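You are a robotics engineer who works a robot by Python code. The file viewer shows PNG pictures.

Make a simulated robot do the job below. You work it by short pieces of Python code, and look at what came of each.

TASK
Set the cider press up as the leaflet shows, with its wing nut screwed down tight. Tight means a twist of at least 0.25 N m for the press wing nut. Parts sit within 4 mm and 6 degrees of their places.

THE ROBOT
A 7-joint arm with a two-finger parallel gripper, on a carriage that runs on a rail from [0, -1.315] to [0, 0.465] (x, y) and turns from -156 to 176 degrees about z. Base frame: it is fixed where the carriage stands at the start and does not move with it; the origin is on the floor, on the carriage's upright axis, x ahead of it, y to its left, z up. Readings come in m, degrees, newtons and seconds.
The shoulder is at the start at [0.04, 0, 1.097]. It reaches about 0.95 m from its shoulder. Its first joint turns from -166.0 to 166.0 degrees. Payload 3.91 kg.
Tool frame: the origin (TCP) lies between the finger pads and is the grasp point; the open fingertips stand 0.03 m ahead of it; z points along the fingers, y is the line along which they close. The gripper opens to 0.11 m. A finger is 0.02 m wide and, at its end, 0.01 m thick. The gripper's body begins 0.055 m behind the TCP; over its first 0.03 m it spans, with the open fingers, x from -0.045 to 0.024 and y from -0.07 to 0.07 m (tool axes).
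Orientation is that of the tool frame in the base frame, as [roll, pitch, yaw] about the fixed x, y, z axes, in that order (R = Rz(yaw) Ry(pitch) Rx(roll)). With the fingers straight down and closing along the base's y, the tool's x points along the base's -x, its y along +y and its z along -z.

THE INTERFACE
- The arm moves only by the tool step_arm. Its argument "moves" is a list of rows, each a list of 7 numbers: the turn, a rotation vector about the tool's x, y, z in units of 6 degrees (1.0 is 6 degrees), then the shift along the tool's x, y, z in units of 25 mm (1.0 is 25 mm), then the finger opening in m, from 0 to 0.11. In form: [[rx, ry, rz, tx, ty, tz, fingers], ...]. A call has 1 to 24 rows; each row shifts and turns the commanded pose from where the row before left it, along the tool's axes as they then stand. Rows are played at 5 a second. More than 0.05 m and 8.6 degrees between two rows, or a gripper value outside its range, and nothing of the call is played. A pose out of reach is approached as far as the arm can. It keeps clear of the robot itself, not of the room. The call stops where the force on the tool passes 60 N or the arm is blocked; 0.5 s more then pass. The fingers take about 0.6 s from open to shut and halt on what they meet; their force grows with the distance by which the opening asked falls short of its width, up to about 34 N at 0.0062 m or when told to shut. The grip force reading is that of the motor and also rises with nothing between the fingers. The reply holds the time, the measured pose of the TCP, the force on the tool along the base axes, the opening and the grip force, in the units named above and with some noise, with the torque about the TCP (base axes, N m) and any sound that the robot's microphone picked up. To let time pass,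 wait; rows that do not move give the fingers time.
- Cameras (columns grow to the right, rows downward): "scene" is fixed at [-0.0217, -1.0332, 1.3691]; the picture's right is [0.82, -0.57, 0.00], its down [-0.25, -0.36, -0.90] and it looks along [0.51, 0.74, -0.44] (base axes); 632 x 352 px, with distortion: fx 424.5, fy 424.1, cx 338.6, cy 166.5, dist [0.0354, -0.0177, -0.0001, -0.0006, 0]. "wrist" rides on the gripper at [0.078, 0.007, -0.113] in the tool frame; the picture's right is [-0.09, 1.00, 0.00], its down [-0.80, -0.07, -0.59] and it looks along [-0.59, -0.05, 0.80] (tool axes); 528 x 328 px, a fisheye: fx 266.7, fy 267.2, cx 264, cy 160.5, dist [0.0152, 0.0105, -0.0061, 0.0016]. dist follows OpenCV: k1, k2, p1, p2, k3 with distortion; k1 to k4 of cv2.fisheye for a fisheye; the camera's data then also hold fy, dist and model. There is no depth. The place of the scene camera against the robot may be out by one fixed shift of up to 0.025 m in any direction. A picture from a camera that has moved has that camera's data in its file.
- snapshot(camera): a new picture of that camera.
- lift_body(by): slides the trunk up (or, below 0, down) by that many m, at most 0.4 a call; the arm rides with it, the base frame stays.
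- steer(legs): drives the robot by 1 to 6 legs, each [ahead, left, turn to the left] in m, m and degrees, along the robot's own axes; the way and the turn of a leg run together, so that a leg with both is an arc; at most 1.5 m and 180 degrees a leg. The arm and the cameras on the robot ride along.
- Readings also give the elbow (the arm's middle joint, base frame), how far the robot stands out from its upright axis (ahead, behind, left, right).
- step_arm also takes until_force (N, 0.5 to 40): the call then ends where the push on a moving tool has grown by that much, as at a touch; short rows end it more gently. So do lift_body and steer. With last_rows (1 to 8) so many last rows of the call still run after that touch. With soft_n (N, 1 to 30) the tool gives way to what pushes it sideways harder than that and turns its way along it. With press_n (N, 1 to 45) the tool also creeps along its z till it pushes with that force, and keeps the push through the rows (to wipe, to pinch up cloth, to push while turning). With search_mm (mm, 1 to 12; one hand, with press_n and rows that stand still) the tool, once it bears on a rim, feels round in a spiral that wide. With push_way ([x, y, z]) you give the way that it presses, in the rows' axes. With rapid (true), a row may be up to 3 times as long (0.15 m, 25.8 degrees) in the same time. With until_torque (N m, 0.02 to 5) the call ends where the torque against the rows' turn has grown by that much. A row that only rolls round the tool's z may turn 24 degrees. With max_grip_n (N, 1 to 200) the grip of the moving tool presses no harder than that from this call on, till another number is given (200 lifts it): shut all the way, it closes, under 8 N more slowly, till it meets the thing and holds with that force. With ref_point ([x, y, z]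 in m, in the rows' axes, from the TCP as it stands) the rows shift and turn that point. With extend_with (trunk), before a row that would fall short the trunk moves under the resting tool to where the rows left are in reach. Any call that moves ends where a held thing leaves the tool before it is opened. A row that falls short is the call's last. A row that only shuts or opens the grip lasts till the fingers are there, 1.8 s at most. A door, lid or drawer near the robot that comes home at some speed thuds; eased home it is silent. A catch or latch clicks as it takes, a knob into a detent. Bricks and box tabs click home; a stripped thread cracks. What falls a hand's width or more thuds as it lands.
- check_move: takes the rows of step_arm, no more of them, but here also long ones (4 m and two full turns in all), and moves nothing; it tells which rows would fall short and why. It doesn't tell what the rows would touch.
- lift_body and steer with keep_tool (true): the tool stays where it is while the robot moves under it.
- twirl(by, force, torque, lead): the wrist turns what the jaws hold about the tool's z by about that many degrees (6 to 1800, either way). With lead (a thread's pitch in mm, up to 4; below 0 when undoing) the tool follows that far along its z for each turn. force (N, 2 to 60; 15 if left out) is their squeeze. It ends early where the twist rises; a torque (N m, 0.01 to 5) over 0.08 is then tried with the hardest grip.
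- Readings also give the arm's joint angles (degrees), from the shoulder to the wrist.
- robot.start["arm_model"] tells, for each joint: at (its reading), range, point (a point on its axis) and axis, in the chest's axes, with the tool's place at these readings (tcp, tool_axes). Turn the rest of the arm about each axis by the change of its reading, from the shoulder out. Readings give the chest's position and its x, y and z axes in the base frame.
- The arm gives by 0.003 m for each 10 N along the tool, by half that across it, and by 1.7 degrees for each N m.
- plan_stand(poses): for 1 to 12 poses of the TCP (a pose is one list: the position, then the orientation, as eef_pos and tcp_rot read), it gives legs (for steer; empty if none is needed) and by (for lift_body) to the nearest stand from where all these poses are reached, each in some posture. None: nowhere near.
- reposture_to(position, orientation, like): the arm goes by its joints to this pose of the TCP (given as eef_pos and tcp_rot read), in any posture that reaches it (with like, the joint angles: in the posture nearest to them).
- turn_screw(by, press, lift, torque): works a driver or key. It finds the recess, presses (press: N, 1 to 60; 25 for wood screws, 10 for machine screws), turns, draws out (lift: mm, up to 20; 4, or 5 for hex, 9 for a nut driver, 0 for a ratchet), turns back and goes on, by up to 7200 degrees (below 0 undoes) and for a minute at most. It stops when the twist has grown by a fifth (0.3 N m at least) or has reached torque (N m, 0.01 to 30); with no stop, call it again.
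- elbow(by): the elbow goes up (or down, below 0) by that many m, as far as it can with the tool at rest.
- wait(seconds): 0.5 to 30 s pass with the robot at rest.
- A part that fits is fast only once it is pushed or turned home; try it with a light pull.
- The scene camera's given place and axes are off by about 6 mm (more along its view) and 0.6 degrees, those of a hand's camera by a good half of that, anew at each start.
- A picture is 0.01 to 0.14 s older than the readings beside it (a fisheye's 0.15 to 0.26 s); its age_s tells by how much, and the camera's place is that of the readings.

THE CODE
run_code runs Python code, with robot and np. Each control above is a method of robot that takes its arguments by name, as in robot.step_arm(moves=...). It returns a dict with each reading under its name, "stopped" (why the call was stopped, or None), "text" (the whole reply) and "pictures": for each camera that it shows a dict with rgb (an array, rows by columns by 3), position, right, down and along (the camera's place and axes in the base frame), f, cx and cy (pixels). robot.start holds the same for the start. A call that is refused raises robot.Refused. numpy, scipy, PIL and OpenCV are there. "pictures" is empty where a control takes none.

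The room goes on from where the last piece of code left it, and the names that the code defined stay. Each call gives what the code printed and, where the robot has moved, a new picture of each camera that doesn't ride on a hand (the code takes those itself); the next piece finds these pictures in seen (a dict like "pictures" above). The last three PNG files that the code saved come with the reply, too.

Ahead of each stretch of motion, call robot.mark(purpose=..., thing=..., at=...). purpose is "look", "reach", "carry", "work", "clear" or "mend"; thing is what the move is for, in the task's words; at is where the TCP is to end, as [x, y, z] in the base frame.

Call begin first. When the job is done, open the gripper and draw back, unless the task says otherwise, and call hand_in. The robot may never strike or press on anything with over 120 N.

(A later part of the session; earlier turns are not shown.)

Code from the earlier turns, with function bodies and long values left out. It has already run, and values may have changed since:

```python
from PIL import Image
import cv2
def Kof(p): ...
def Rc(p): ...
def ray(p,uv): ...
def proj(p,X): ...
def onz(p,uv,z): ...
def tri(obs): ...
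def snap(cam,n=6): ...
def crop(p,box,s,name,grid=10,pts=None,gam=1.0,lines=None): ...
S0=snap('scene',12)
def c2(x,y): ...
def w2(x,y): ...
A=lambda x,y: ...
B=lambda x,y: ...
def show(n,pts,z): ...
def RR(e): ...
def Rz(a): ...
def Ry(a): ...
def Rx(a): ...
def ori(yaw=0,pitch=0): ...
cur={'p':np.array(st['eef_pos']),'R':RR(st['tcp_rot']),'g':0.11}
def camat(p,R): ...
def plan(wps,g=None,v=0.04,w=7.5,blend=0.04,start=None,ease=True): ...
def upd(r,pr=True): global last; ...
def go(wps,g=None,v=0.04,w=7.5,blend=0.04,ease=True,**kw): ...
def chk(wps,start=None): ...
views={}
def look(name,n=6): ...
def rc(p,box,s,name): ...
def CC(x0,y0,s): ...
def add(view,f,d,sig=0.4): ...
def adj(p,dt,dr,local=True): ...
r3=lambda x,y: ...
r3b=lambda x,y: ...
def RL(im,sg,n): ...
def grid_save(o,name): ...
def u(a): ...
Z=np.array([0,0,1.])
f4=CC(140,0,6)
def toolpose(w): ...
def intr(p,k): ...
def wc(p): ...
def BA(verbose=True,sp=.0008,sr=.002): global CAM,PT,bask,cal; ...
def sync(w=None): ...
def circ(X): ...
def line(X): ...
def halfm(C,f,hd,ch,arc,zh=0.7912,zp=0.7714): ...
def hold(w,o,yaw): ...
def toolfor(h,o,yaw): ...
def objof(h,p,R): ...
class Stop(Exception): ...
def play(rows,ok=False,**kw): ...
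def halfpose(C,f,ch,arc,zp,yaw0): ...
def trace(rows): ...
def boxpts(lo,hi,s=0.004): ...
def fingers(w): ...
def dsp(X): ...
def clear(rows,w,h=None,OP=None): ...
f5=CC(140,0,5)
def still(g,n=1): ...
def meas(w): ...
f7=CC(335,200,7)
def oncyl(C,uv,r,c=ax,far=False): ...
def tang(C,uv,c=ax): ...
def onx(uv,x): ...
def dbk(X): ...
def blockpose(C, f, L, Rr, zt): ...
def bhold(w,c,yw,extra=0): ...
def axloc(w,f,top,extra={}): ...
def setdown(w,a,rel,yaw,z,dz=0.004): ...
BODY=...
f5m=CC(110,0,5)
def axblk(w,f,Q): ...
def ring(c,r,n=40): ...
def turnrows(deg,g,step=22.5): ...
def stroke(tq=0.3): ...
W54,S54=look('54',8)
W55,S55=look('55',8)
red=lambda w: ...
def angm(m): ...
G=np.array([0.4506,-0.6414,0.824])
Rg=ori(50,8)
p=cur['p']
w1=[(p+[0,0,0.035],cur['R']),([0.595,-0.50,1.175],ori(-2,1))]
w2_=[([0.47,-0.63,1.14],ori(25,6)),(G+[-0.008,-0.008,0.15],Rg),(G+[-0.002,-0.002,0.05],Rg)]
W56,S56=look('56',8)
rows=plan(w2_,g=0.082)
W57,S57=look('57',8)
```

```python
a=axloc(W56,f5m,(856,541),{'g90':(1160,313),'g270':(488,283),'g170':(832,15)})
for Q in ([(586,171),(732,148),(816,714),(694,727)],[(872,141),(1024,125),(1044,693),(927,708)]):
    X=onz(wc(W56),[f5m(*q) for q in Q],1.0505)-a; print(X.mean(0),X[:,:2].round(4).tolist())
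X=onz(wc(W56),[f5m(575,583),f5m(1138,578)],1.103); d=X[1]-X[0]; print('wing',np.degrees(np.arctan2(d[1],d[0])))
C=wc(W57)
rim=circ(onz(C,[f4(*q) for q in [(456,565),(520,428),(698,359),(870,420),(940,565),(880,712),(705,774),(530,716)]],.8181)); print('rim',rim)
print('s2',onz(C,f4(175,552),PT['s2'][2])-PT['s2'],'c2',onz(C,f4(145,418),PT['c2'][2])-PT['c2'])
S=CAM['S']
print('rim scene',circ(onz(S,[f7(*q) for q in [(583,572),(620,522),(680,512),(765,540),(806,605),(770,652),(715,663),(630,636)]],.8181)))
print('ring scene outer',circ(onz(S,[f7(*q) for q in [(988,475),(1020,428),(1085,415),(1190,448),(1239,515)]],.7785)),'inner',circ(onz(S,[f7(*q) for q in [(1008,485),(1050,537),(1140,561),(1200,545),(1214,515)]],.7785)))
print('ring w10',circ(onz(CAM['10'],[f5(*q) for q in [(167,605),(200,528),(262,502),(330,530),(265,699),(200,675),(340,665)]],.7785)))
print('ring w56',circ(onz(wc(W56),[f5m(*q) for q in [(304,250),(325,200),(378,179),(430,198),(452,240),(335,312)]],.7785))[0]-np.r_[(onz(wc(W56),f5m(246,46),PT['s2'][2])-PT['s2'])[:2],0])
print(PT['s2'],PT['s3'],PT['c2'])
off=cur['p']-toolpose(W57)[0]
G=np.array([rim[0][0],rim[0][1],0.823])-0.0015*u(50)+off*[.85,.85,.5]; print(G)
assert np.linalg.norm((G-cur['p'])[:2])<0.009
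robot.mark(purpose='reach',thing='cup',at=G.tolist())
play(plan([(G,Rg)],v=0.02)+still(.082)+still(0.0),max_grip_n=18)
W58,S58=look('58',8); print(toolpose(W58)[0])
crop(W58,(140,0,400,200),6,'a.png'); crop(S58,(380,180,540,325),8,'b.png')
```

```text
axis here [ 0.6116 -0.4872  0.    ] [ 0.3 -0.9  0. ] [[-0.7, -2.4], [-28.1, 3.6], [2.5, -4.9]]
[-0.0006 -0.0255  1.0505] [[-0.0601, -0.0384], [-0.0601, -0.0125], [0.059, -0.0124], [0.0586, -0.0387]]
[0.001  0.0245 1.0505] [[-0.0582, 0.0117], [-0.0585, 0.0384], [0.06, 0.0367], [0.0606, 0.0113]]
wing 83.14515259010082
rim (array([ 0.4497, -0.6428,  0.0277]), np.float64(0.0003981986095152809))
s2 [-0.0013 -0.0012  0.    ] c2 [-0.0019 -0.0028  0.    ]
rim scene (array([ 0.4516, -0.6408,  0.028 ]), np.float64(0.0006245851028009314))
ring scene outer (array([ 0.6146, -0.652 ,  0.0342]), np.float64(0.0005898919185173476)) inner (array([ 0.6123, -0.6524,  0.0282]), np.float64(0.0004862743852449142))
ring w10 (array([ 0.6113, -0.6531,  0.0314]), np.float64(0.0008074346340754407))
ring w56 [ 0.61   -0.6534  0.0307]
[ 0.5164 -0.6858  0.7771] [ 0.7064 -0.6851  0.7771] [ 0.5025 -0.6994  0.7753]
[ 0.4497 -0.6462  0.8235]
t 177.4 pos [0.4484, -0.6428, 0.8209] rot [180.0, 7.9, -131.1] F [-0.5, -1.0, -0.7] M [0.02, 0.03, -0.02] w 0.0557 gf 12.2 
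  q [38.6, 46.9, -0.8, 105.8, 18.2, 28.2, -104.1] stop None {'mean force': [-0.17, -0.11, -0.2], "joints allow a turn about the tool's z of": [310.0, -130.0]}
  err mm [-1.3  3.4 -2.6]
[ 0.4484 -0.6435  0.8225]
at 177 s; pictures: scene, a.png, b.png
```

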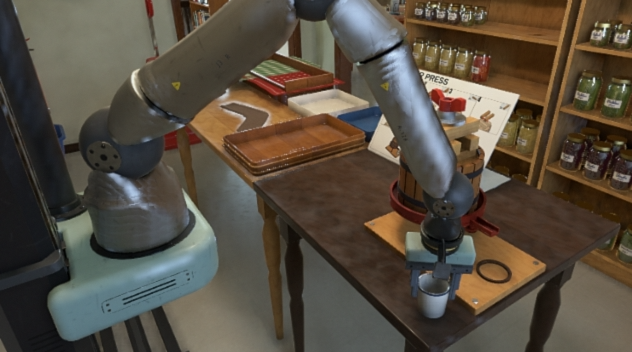

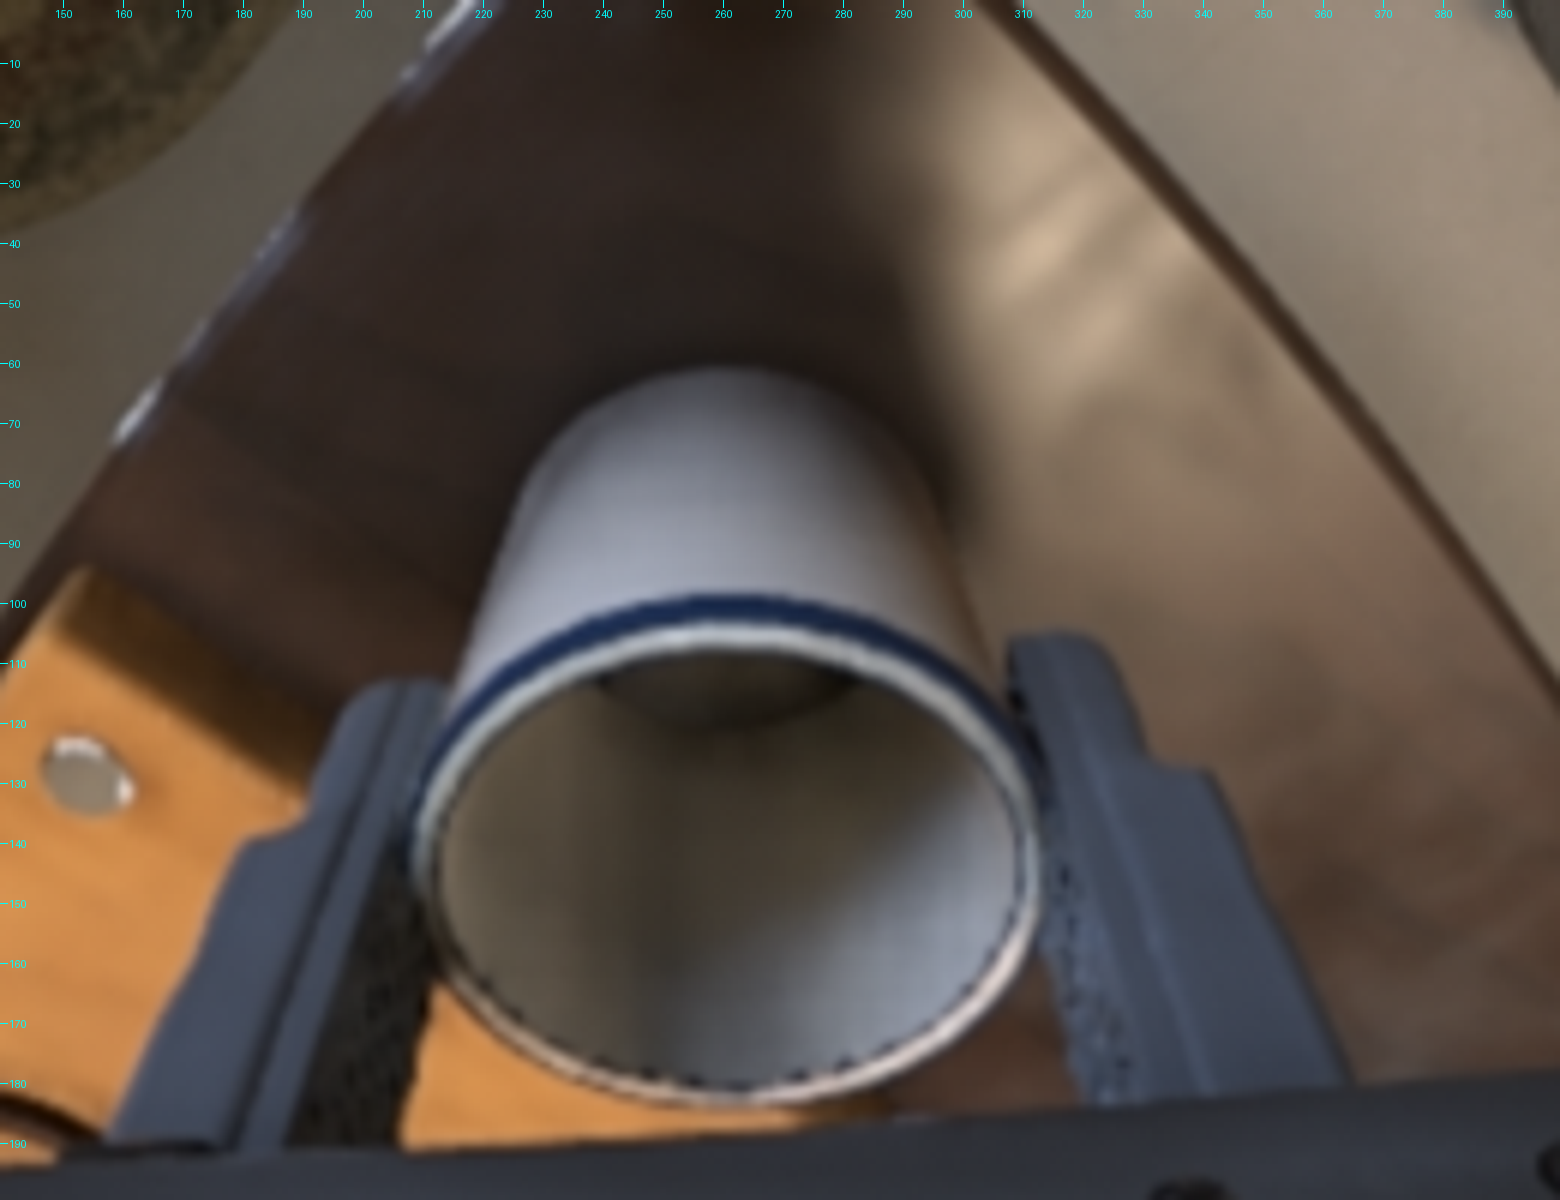

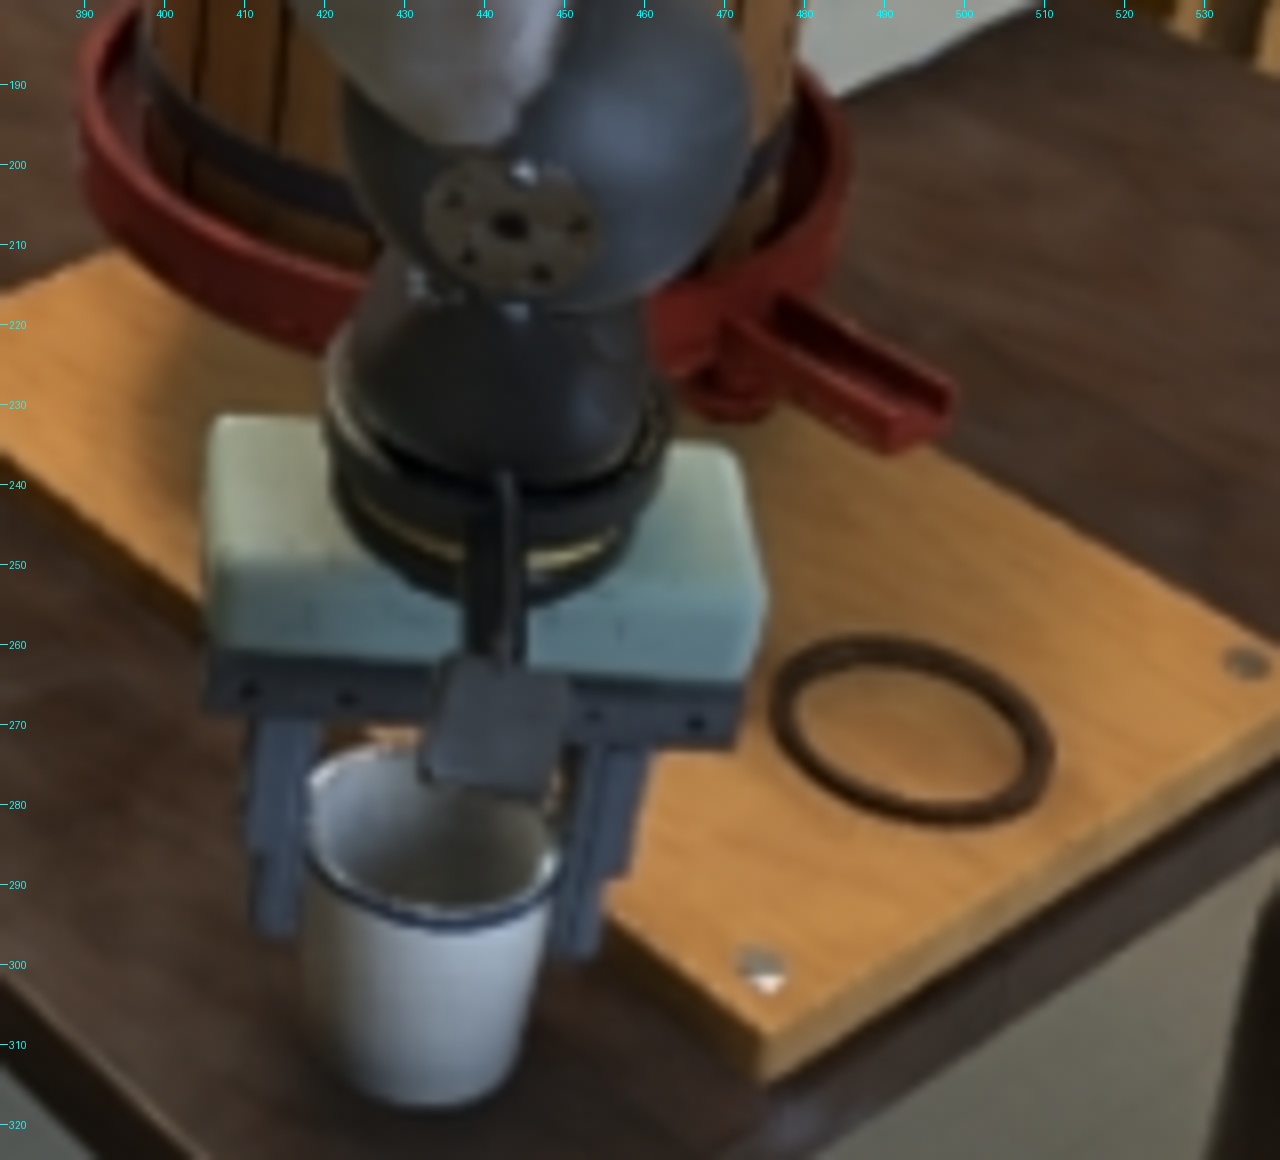

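```python
C=wc(W58)
rim=circ(onz(C,[f4(*q) for q in [(424,870),(510,700),(725,634),(940,693),(1032,865),(950,1030),(735,1101),(520,1038)]],.8181)); print('rim',rim)
print('base',circ(onz(C,[f4(*q) for q in [(560,425),(630,382),(725,366),(820,385),(880,425)]],.760)))
sync(W58)
hd=hold(W58,[rim[0][0],rim[0][1],0.759],49); print(hd[0])
rc_=np.array([0.6112,-0.6533,0.7748])
T=toolfor(hd,rc_,90); print(T[0])
wps=[(cur['p']+[0,0,0.035],cur['R']),toolfor(hd,[0.53,-0.675,0.794],72),toolfor(hd,rc_+[0,-0.028,0.015],90),toolfor(hd,rc_+[0,0,0.0105],90)]
rows=plan(wps,v=0.022,blend=0.012)
SP=boxpts((0.598,-0.643,0.857),(0.625,-0.585,0.880),.003)
from scipy.spatial import cKDTree
kd=cKDTree(SP); F=fingers(.056); CP=np.r_[ring([0,0,.059],.029),ring([0,0,0],.026)]
o=np.array([[kd.query(p+BODY@R.T)[0].min(),kd.query(p+F@R.T)[0].min(),kd.query(p+R@hd[0]+CP@(R@hd[1]).T)[0].min(),*(p+R@hd[0])] for p,R in trace(rows)]); print(o[:,:3].min(0)); print(o[3::4,3:])
clear(rows,.056); chk(wps+[T])
```

```text
rim (array([ 0.45  , -0.6416,  0.0278]), np.float64(0.00040179093300011723))
base (array([ 0.4505, -0.6424,  0.0263]), np.float64(0.00010435994509526078))
[0.0063 0.     0.0632]
[ 0.6112 -0.6558  0.8383]
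[0.0229 0.0145 0.0096]
[[ 0.45   -0.6412  0.7688]
 [ 0.4515 -0.6419  0.7884]
 [ 0.4665 -0.6482  0.7934]
 [ 0.4858 -0.6563  0.7936]
 [ 0.5052 -0.6645  0.7938]
 [ 0.5245 -0.6724  0.7939]
 [ 0.545  -0.6761  0.7932]
 [ 0.5659 -0.6778  0.7921]
 [ 0.5868 -0.6794  0.7911]
 [ 0.6063 -0.6794  0.7898]
 [ 0.6112 -0.6638  0.787 ]
 [ 0.6112 -0.6533  0.7853]]
rows 12 clear mm body/fing-spindle, body/fing-basket, obj [124.2 151.   41.   54. ] [11 11 11 11]
every row is in reach
at 177 s; pictures: scene
```

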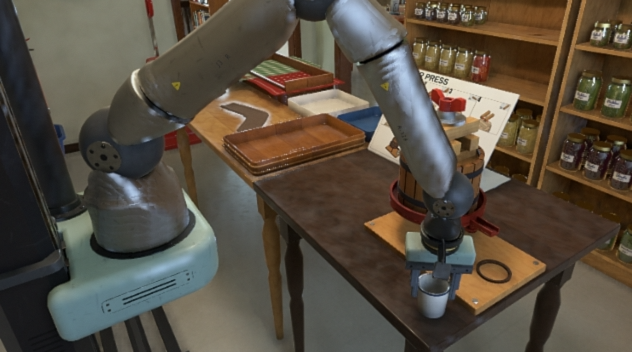

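```python
robot.mark(purpose='carry',thing='cup',at=T[0].tolist())
rows=plan(wps,v=0.019,blend=0.012)
play(rows)
W59,S59=look('59',10); print(toolpose(W59)[0],cur['p'])
crop(W59,(140,0,400,200),6,'a.png'); crop(S59,(420,170,560,310),8,'b.png')
```

```text
t 180.7 pos [0.6107, -0.6555, 0.8507] rot [-179.7, 8.1, -90.1] F [0.8, 0.2, -0.3] M [-0.01, -0.01, 0.01] w 0.0557 gf 16.4 
  q [33.6, 61.7, 5.6, 65.6, 2.5, 56.7, -122.1] stop None {"joints allow a turn about the tool's z of": [320.0, -70.0]}
  err mm [-0.5  0.3  1.9]
[ 0.6108 -0.6574  0.853 ] [ 0.6112 -0.6558  0.8488]
at 181 s; pictures: scene, a.png, b.png
```

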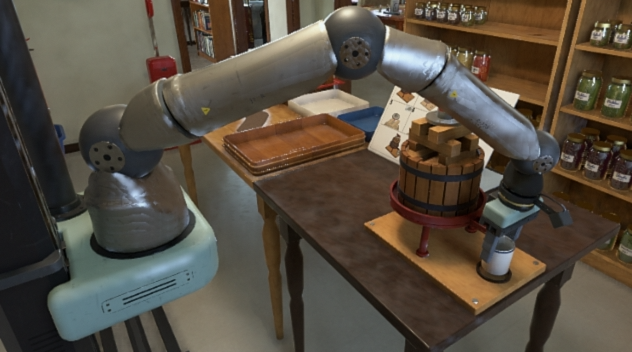

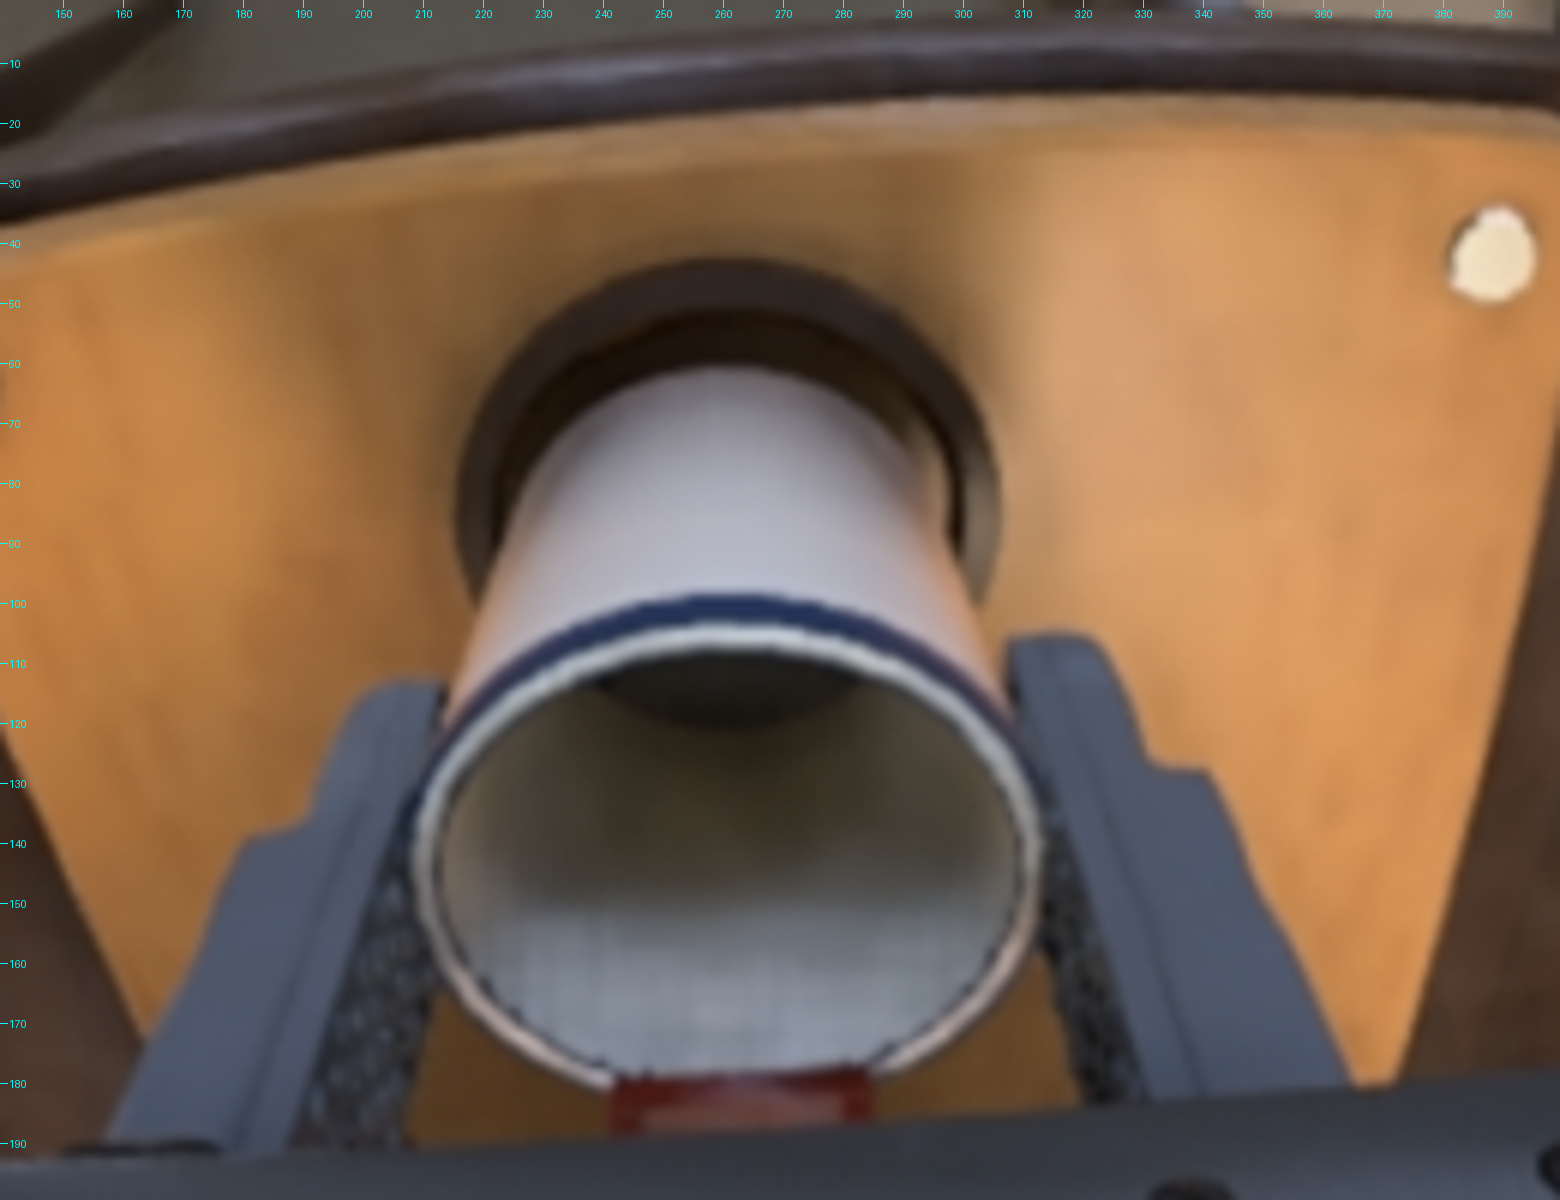

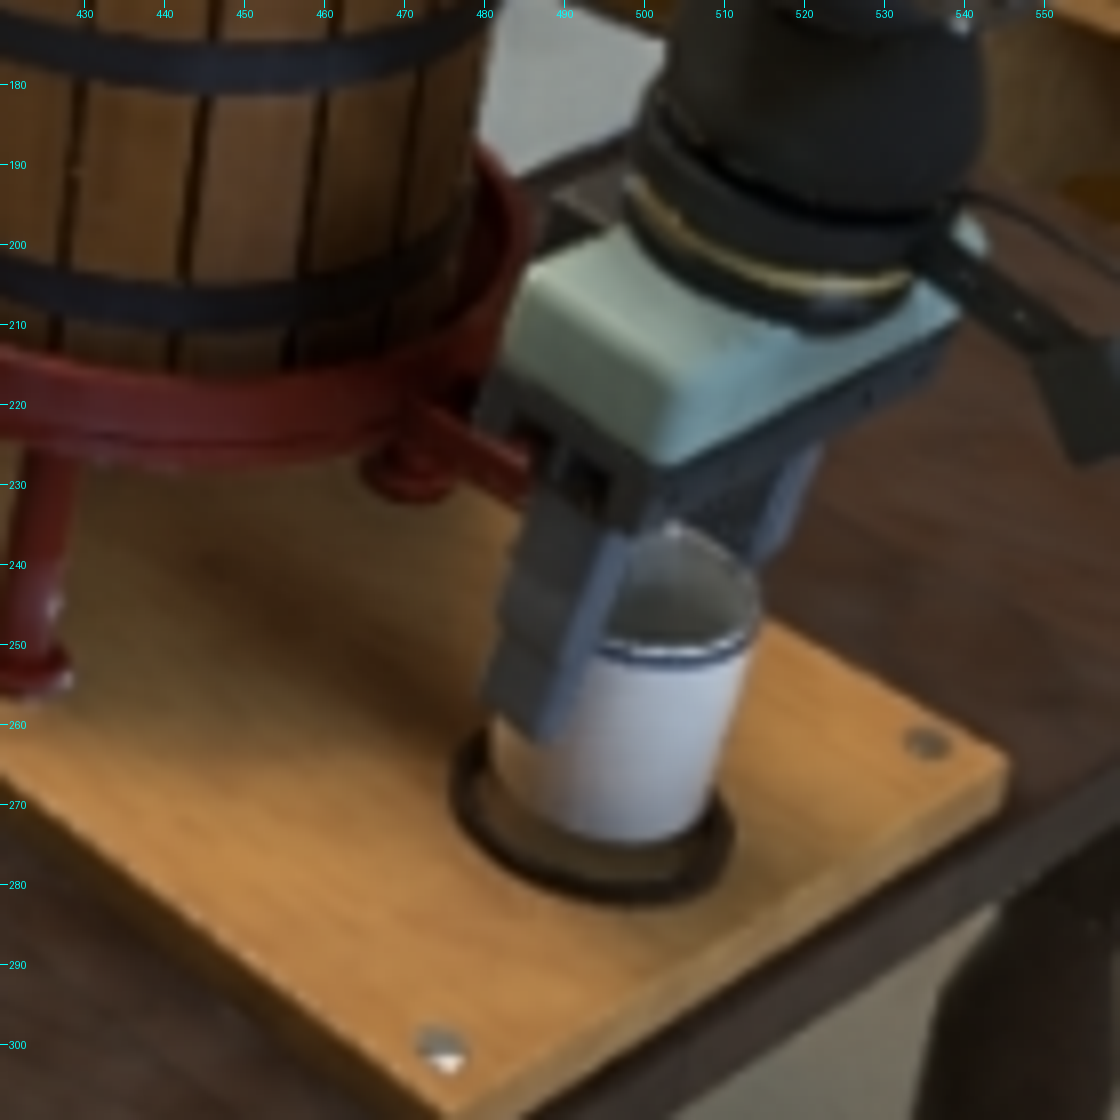

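```python
C=wc(W59)
ro=circ(onz(C,[f4(*q) for q in [(456,520),(480,400),(570,300),(725,258),(870,292),(970,390),(1002,510)]],.7765)); ri=circ(onz(C,[f4(*q) for q in [(491,520),(515,425),(600,340),(725,307),(850,338),(935,410),(966,510)]],.7788)); print(ro,ri)
o,e=objof(hd,*toolpose(W59)); a=np.r_[(ro[0][:2]+ri[0][:2])/2,0]; print(o,a,e, onz(C,f4(1492,254),PT['s2'][2])-PT['s2'])
d=(a-o)*[1,1,0]; assert np.linalg.norm(d)<0.004
p=cur['p']+d
go([(p-0.004*Z,cur['R']),(p-0.018*Z,cur['R'])],v=0.004,blend=0.002,until_force=3,ok=True)
W60,S60=look('60',10); print(sync(W60))
crop(W60,(140,0,400,200),6,'a.png'); crop(S60,(420,170,560,310),8,'b.png')
```

```text
(array([ 0.6113, -0.6545,  0.0345]), np.float64(0.00020314708181035784)) (array([ 0.6112, -0.6539,  0.0298]), np.float64(0.00015691193149804106))
[ 0.6112 -0.6547  0.7895] [ 0.6112 -0.6542  0.    ] [-0.2952 -0.1763 89.8849] [-0.0006 -0.0018  0.    ]
t 182.2 pos [0.6112, -0.6545, 0.8398] rot [-179.7, 8.1, -90.1] F [-0.2, -0.6, -0.7] M [0.0, 0.06, -0.02] w 0.0556 gf 17.1 
  q [33.6, 62.9, 5.6, 65.4, 2.4, 55.7, -122.1] stop stopped in row 5: the force on the tool changed by as much as was asked; the commanded pose now lies on the row's line, as far along as the tool got {"joints allow a turn about the tool's z of": [320.0, -70.0], 'stopped in row 5': "the force on the tool changed by as much as was asked; the commanded pose now lies on the row's line, as far along as the tool got"}
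(array([ 0.6114, -0.6572,  0.8398]), array([-179.803 ,    7.9709,  -90.0808]))
at 182 s; pictures: scene, a.png, b.png
```

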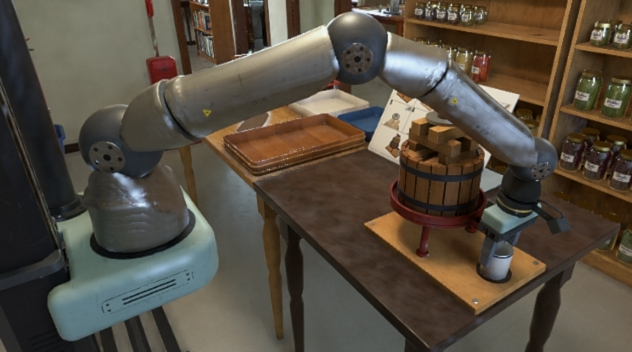

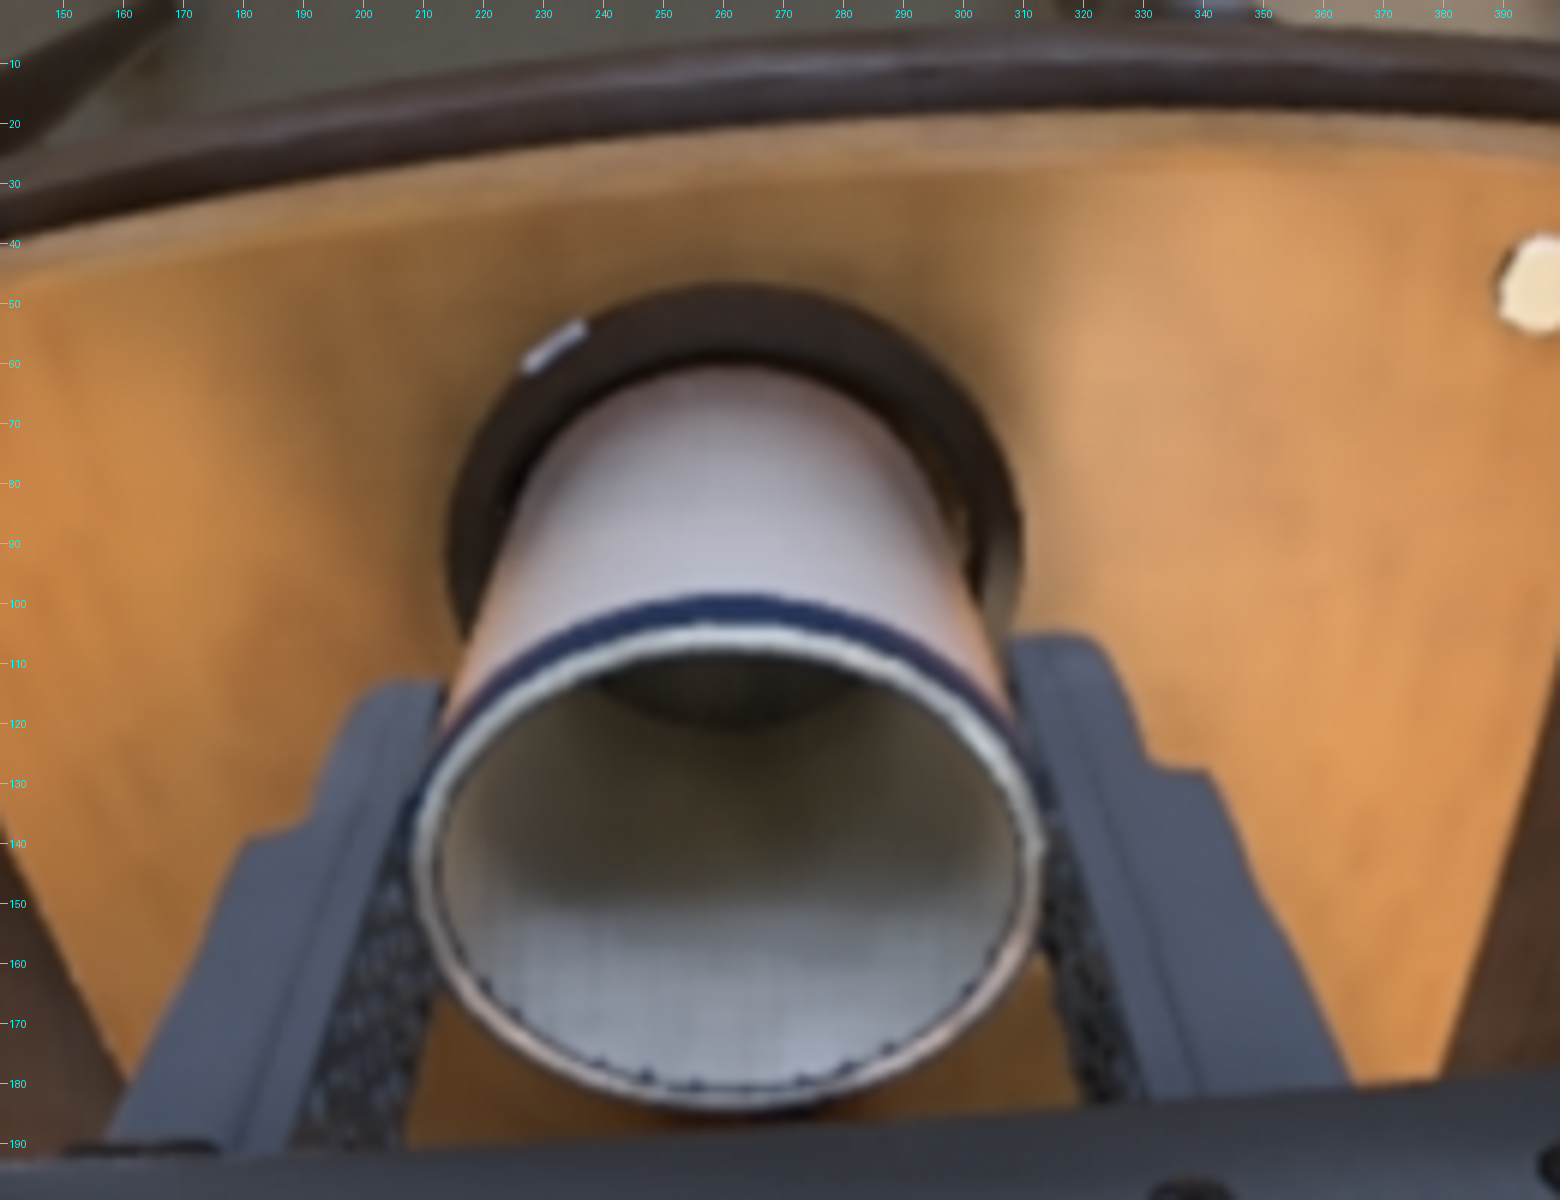

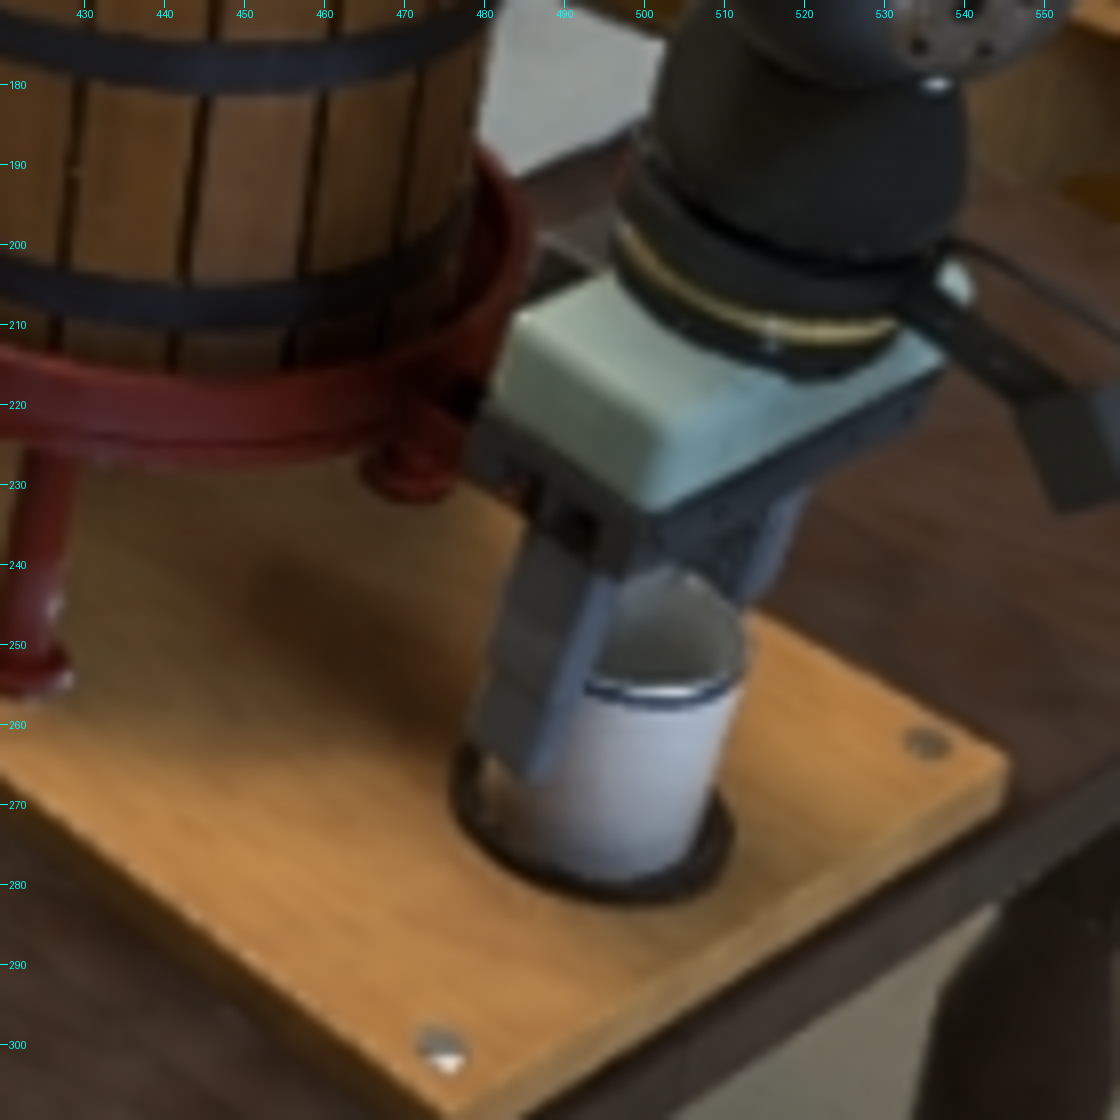

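```python
p=cur['p']
w1=[(p+[0,-0.02,0.05],cur['R']),([0.59,-0.715,0.99],ori(88,8)),([0.53,-0.71,1.16],ori(75,8))]
rows=plan(w1,g=.085,v=.035); clear(rows,.085)
robot.mark(purpose='clear',thing='cup',at=w1[-1][0])
play(still(.085,2)+rows)
W61,S61=look('61',12)
S=CAM['S']
L=[proj(S,ring([0.6112,-0.6533,0.834],.028))]
crop(W61,(110,0,410,200),5,'a.png'); crop(S61,(370,70,560,315),5,'b.png',lines=L)
d=np.abs(S61['rgb'].astype(int)-S0['rgb']).sum(2); Image.fromarray(np.clip(d*2,0,255).astype(np.uint8)).resize((1264,704)).save('c.png')
```

```text
rows 11 clear mm body/fing-spindle, body/fing-basket, obj [126.  155.5  38.8  58.5] [0 0 0 0]
t 185.6 pos [0.5271, -0.7095, 1.1589] rot [-179.7, 8.2, -104.8] F [-0.1, 0.5, -0.6] M [0.02, -0.02, 0.0] w 0.0844 gf 0.1 
  q [41.6, 36.6, 4.6, 61.7, 4.8, 84.7, -113.6] stop None {"joints allow a turn about the tool's z of": [310.0, -70.0]}
  err mm [-2.9  0.5 -1.1]
at 186 s; pictures: scene, a.png, b.png, c.png
```

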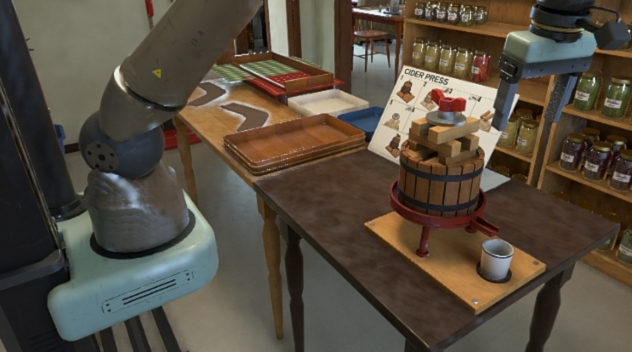

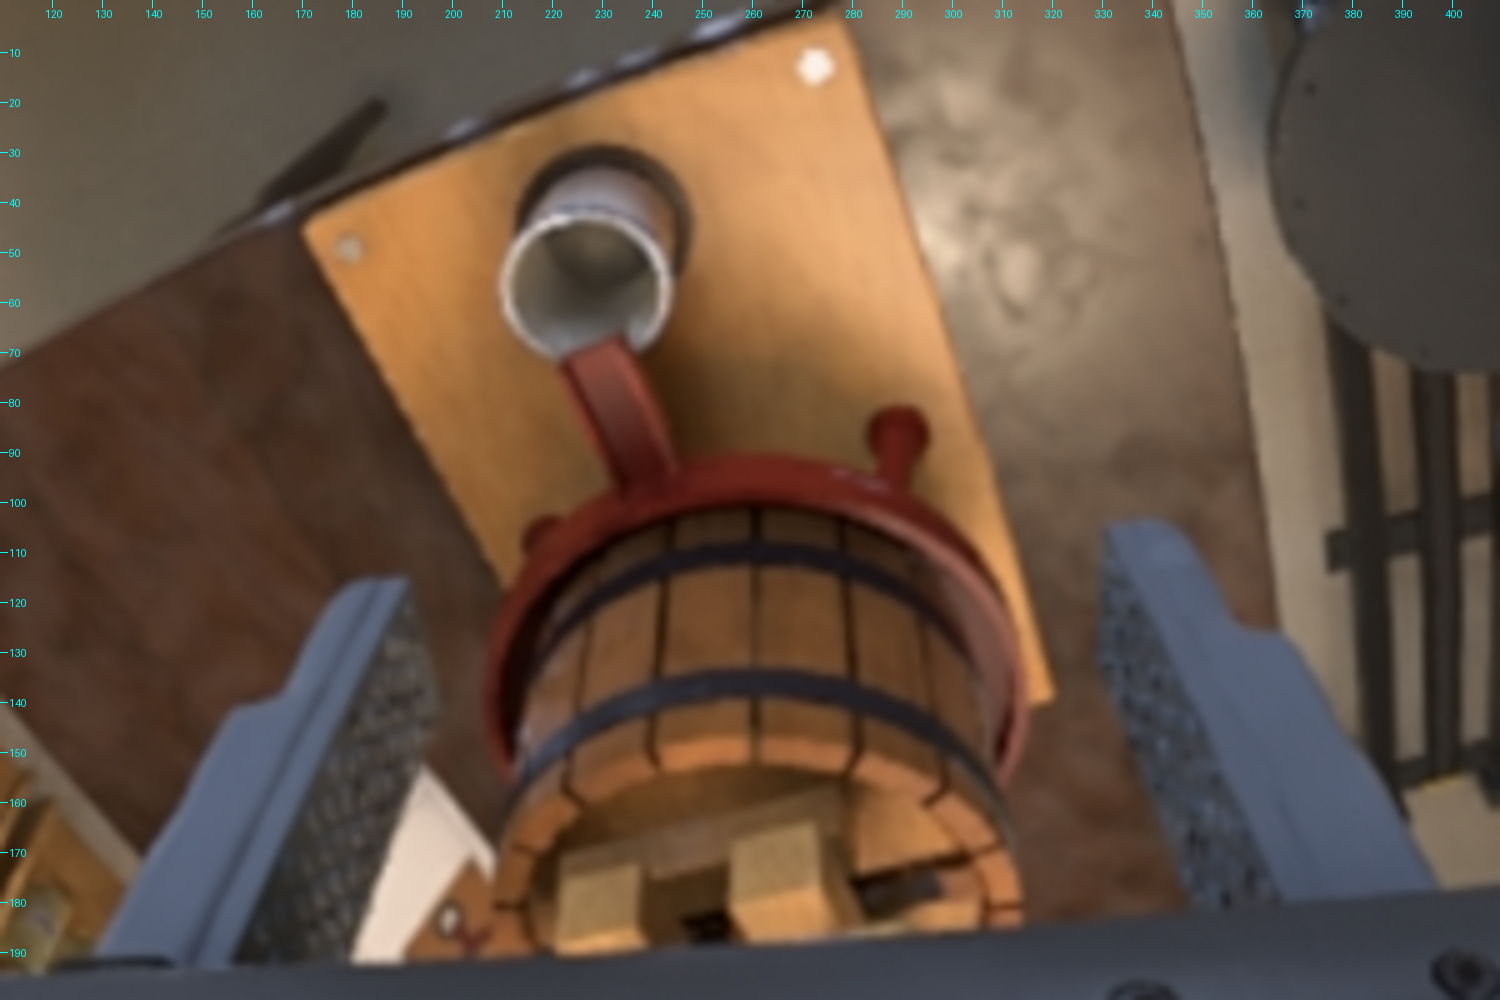

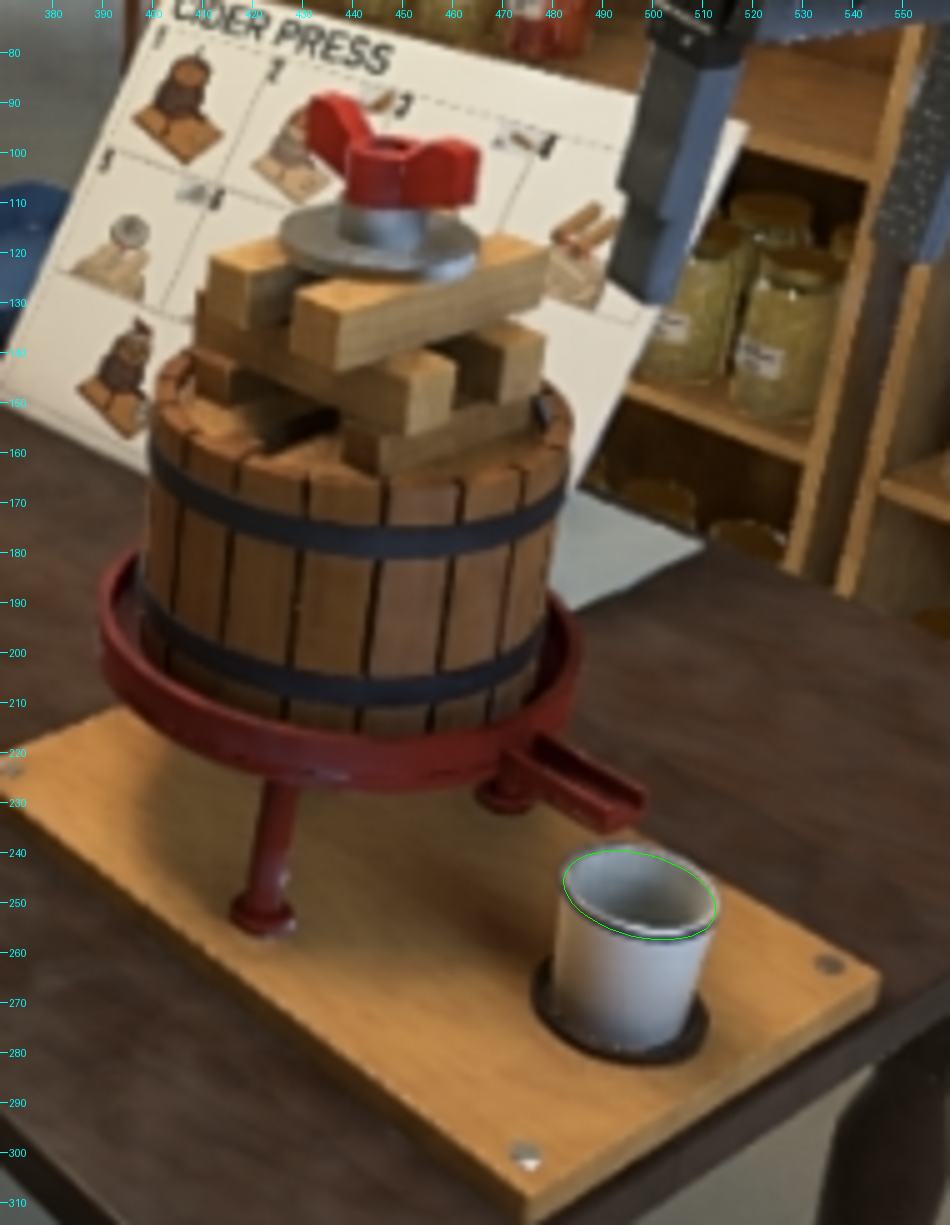

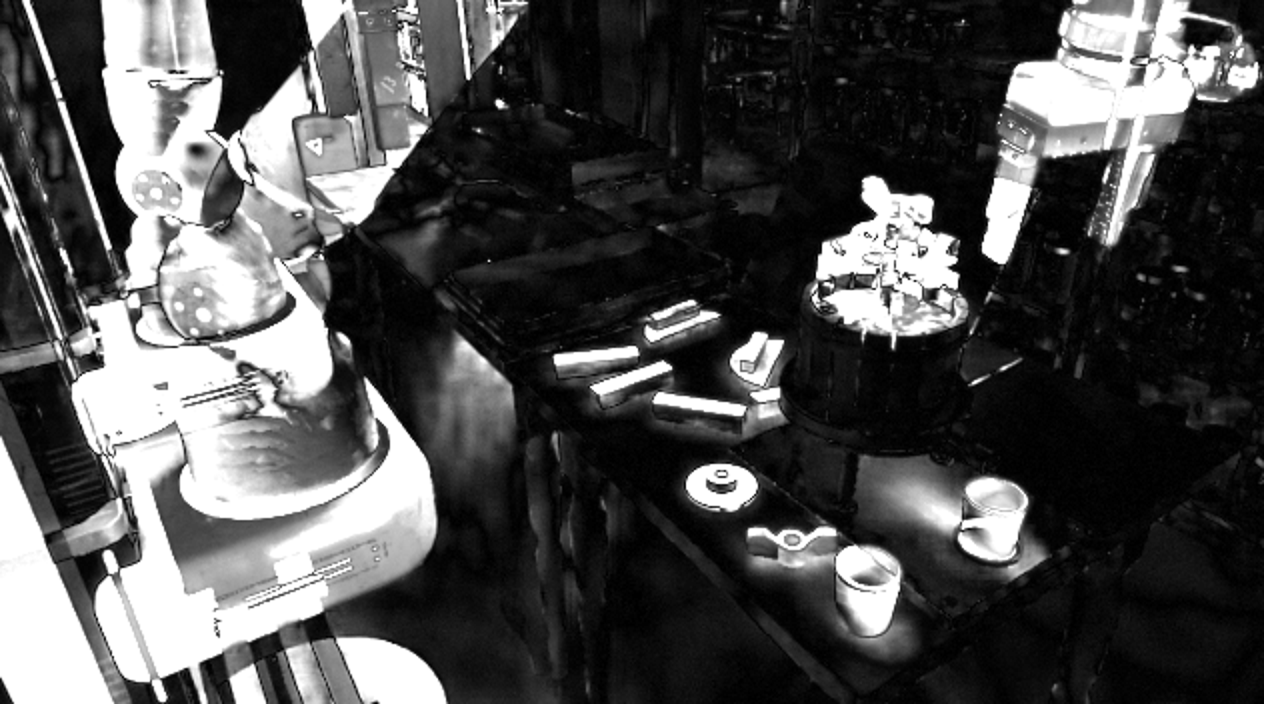

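```python
fb=CC(370,70,5)
print('cup rim',tri([(wc(W61),f5m(586,288)),(CAM['S'],fb(639,889))]),'screw',tri([(wc(W61),f5m(815,67)),(CAM['S'],fb(525,1155))]),PT['s2'])
box=(470,120,530,200)
ims=[Image.fromarray(views[k]['s']['rgb']).crop(box).resize((360,480),Image.BICUBIC) for k in ('0','13','30','61')]
o=Image.new('RGB',(1440,480)); [o.paste(im,(360*i,0)) for i,im in enumerate(ims)]; o.save('a.png')
g=lambda p:cv2.cvtColor(p['rgb'][66:135,372:410],cv2.COLOR_RGB2GRAY).astype(np.float32)
print('leaflet shift px',cv2.phaseCorrelate(g(S0),g(S61)))
print({k:int(np.abs(v['s']['rgb'][178:194,486:510].astype(int)-S0['rgb'][178:194,486:510]).max()) for k,v in views.items()})
```

```text
cup rim (array([ 0.6101, -0.6551,  0.8373]), [[0.6, 0.6], [0.7, 0.3]]) screw (array([ 0.5153, -0.6878,  0.7781]), [[0.4, 0.5], [0.6, 0.3]]) [ 0.5164 -0.6858  0.7771]
leaflet shift px ((0.03813884124370048, -0.03468608309724175), 0.986616455266873)
{'0': 0, '1': 2, '2': 2, '3': 2, '4': 1, '5': 1, '6': 58, '7': 58, '8': 58, '9': 58, '10': 58, '11': 58, '12': 58, '13': 58, '14': 58, '15': 58, '16': 58, '17': 59, '18': 58, '19': 58, '20': 58, '21': 58, '22': 58, '23': 58, '24': 58, '25': 58, '26': 58, '27': 58, '28': 58, '29': 58, '30': 58, '31': 58, '32': 58, '33': 58, '34': 58, '35': 58, '36': 58, '37': 58, '38': 58, '39': 58, '40': 58, '41': 58, '42': 58, '43': 58, '44': 58, '45': 58, '46': 58, '47': 58, '48': 58, '49': 58, '50': 58, '51': 58, '52': 58, '53': 58, '54': 58, '55': 58, '56': 58, '57': 58, '58': 57, '59': 129, '60': 130, '61': 58}
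at 186 s; pictures: a.png
```

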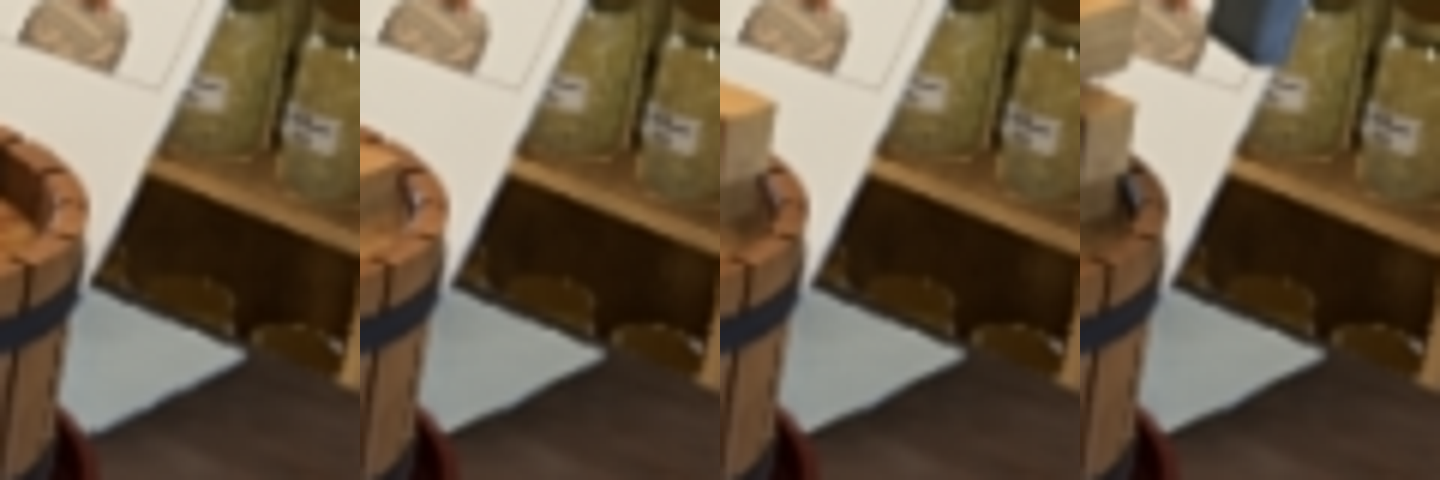

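Request:
hand_in()

```text
Handed in.
```

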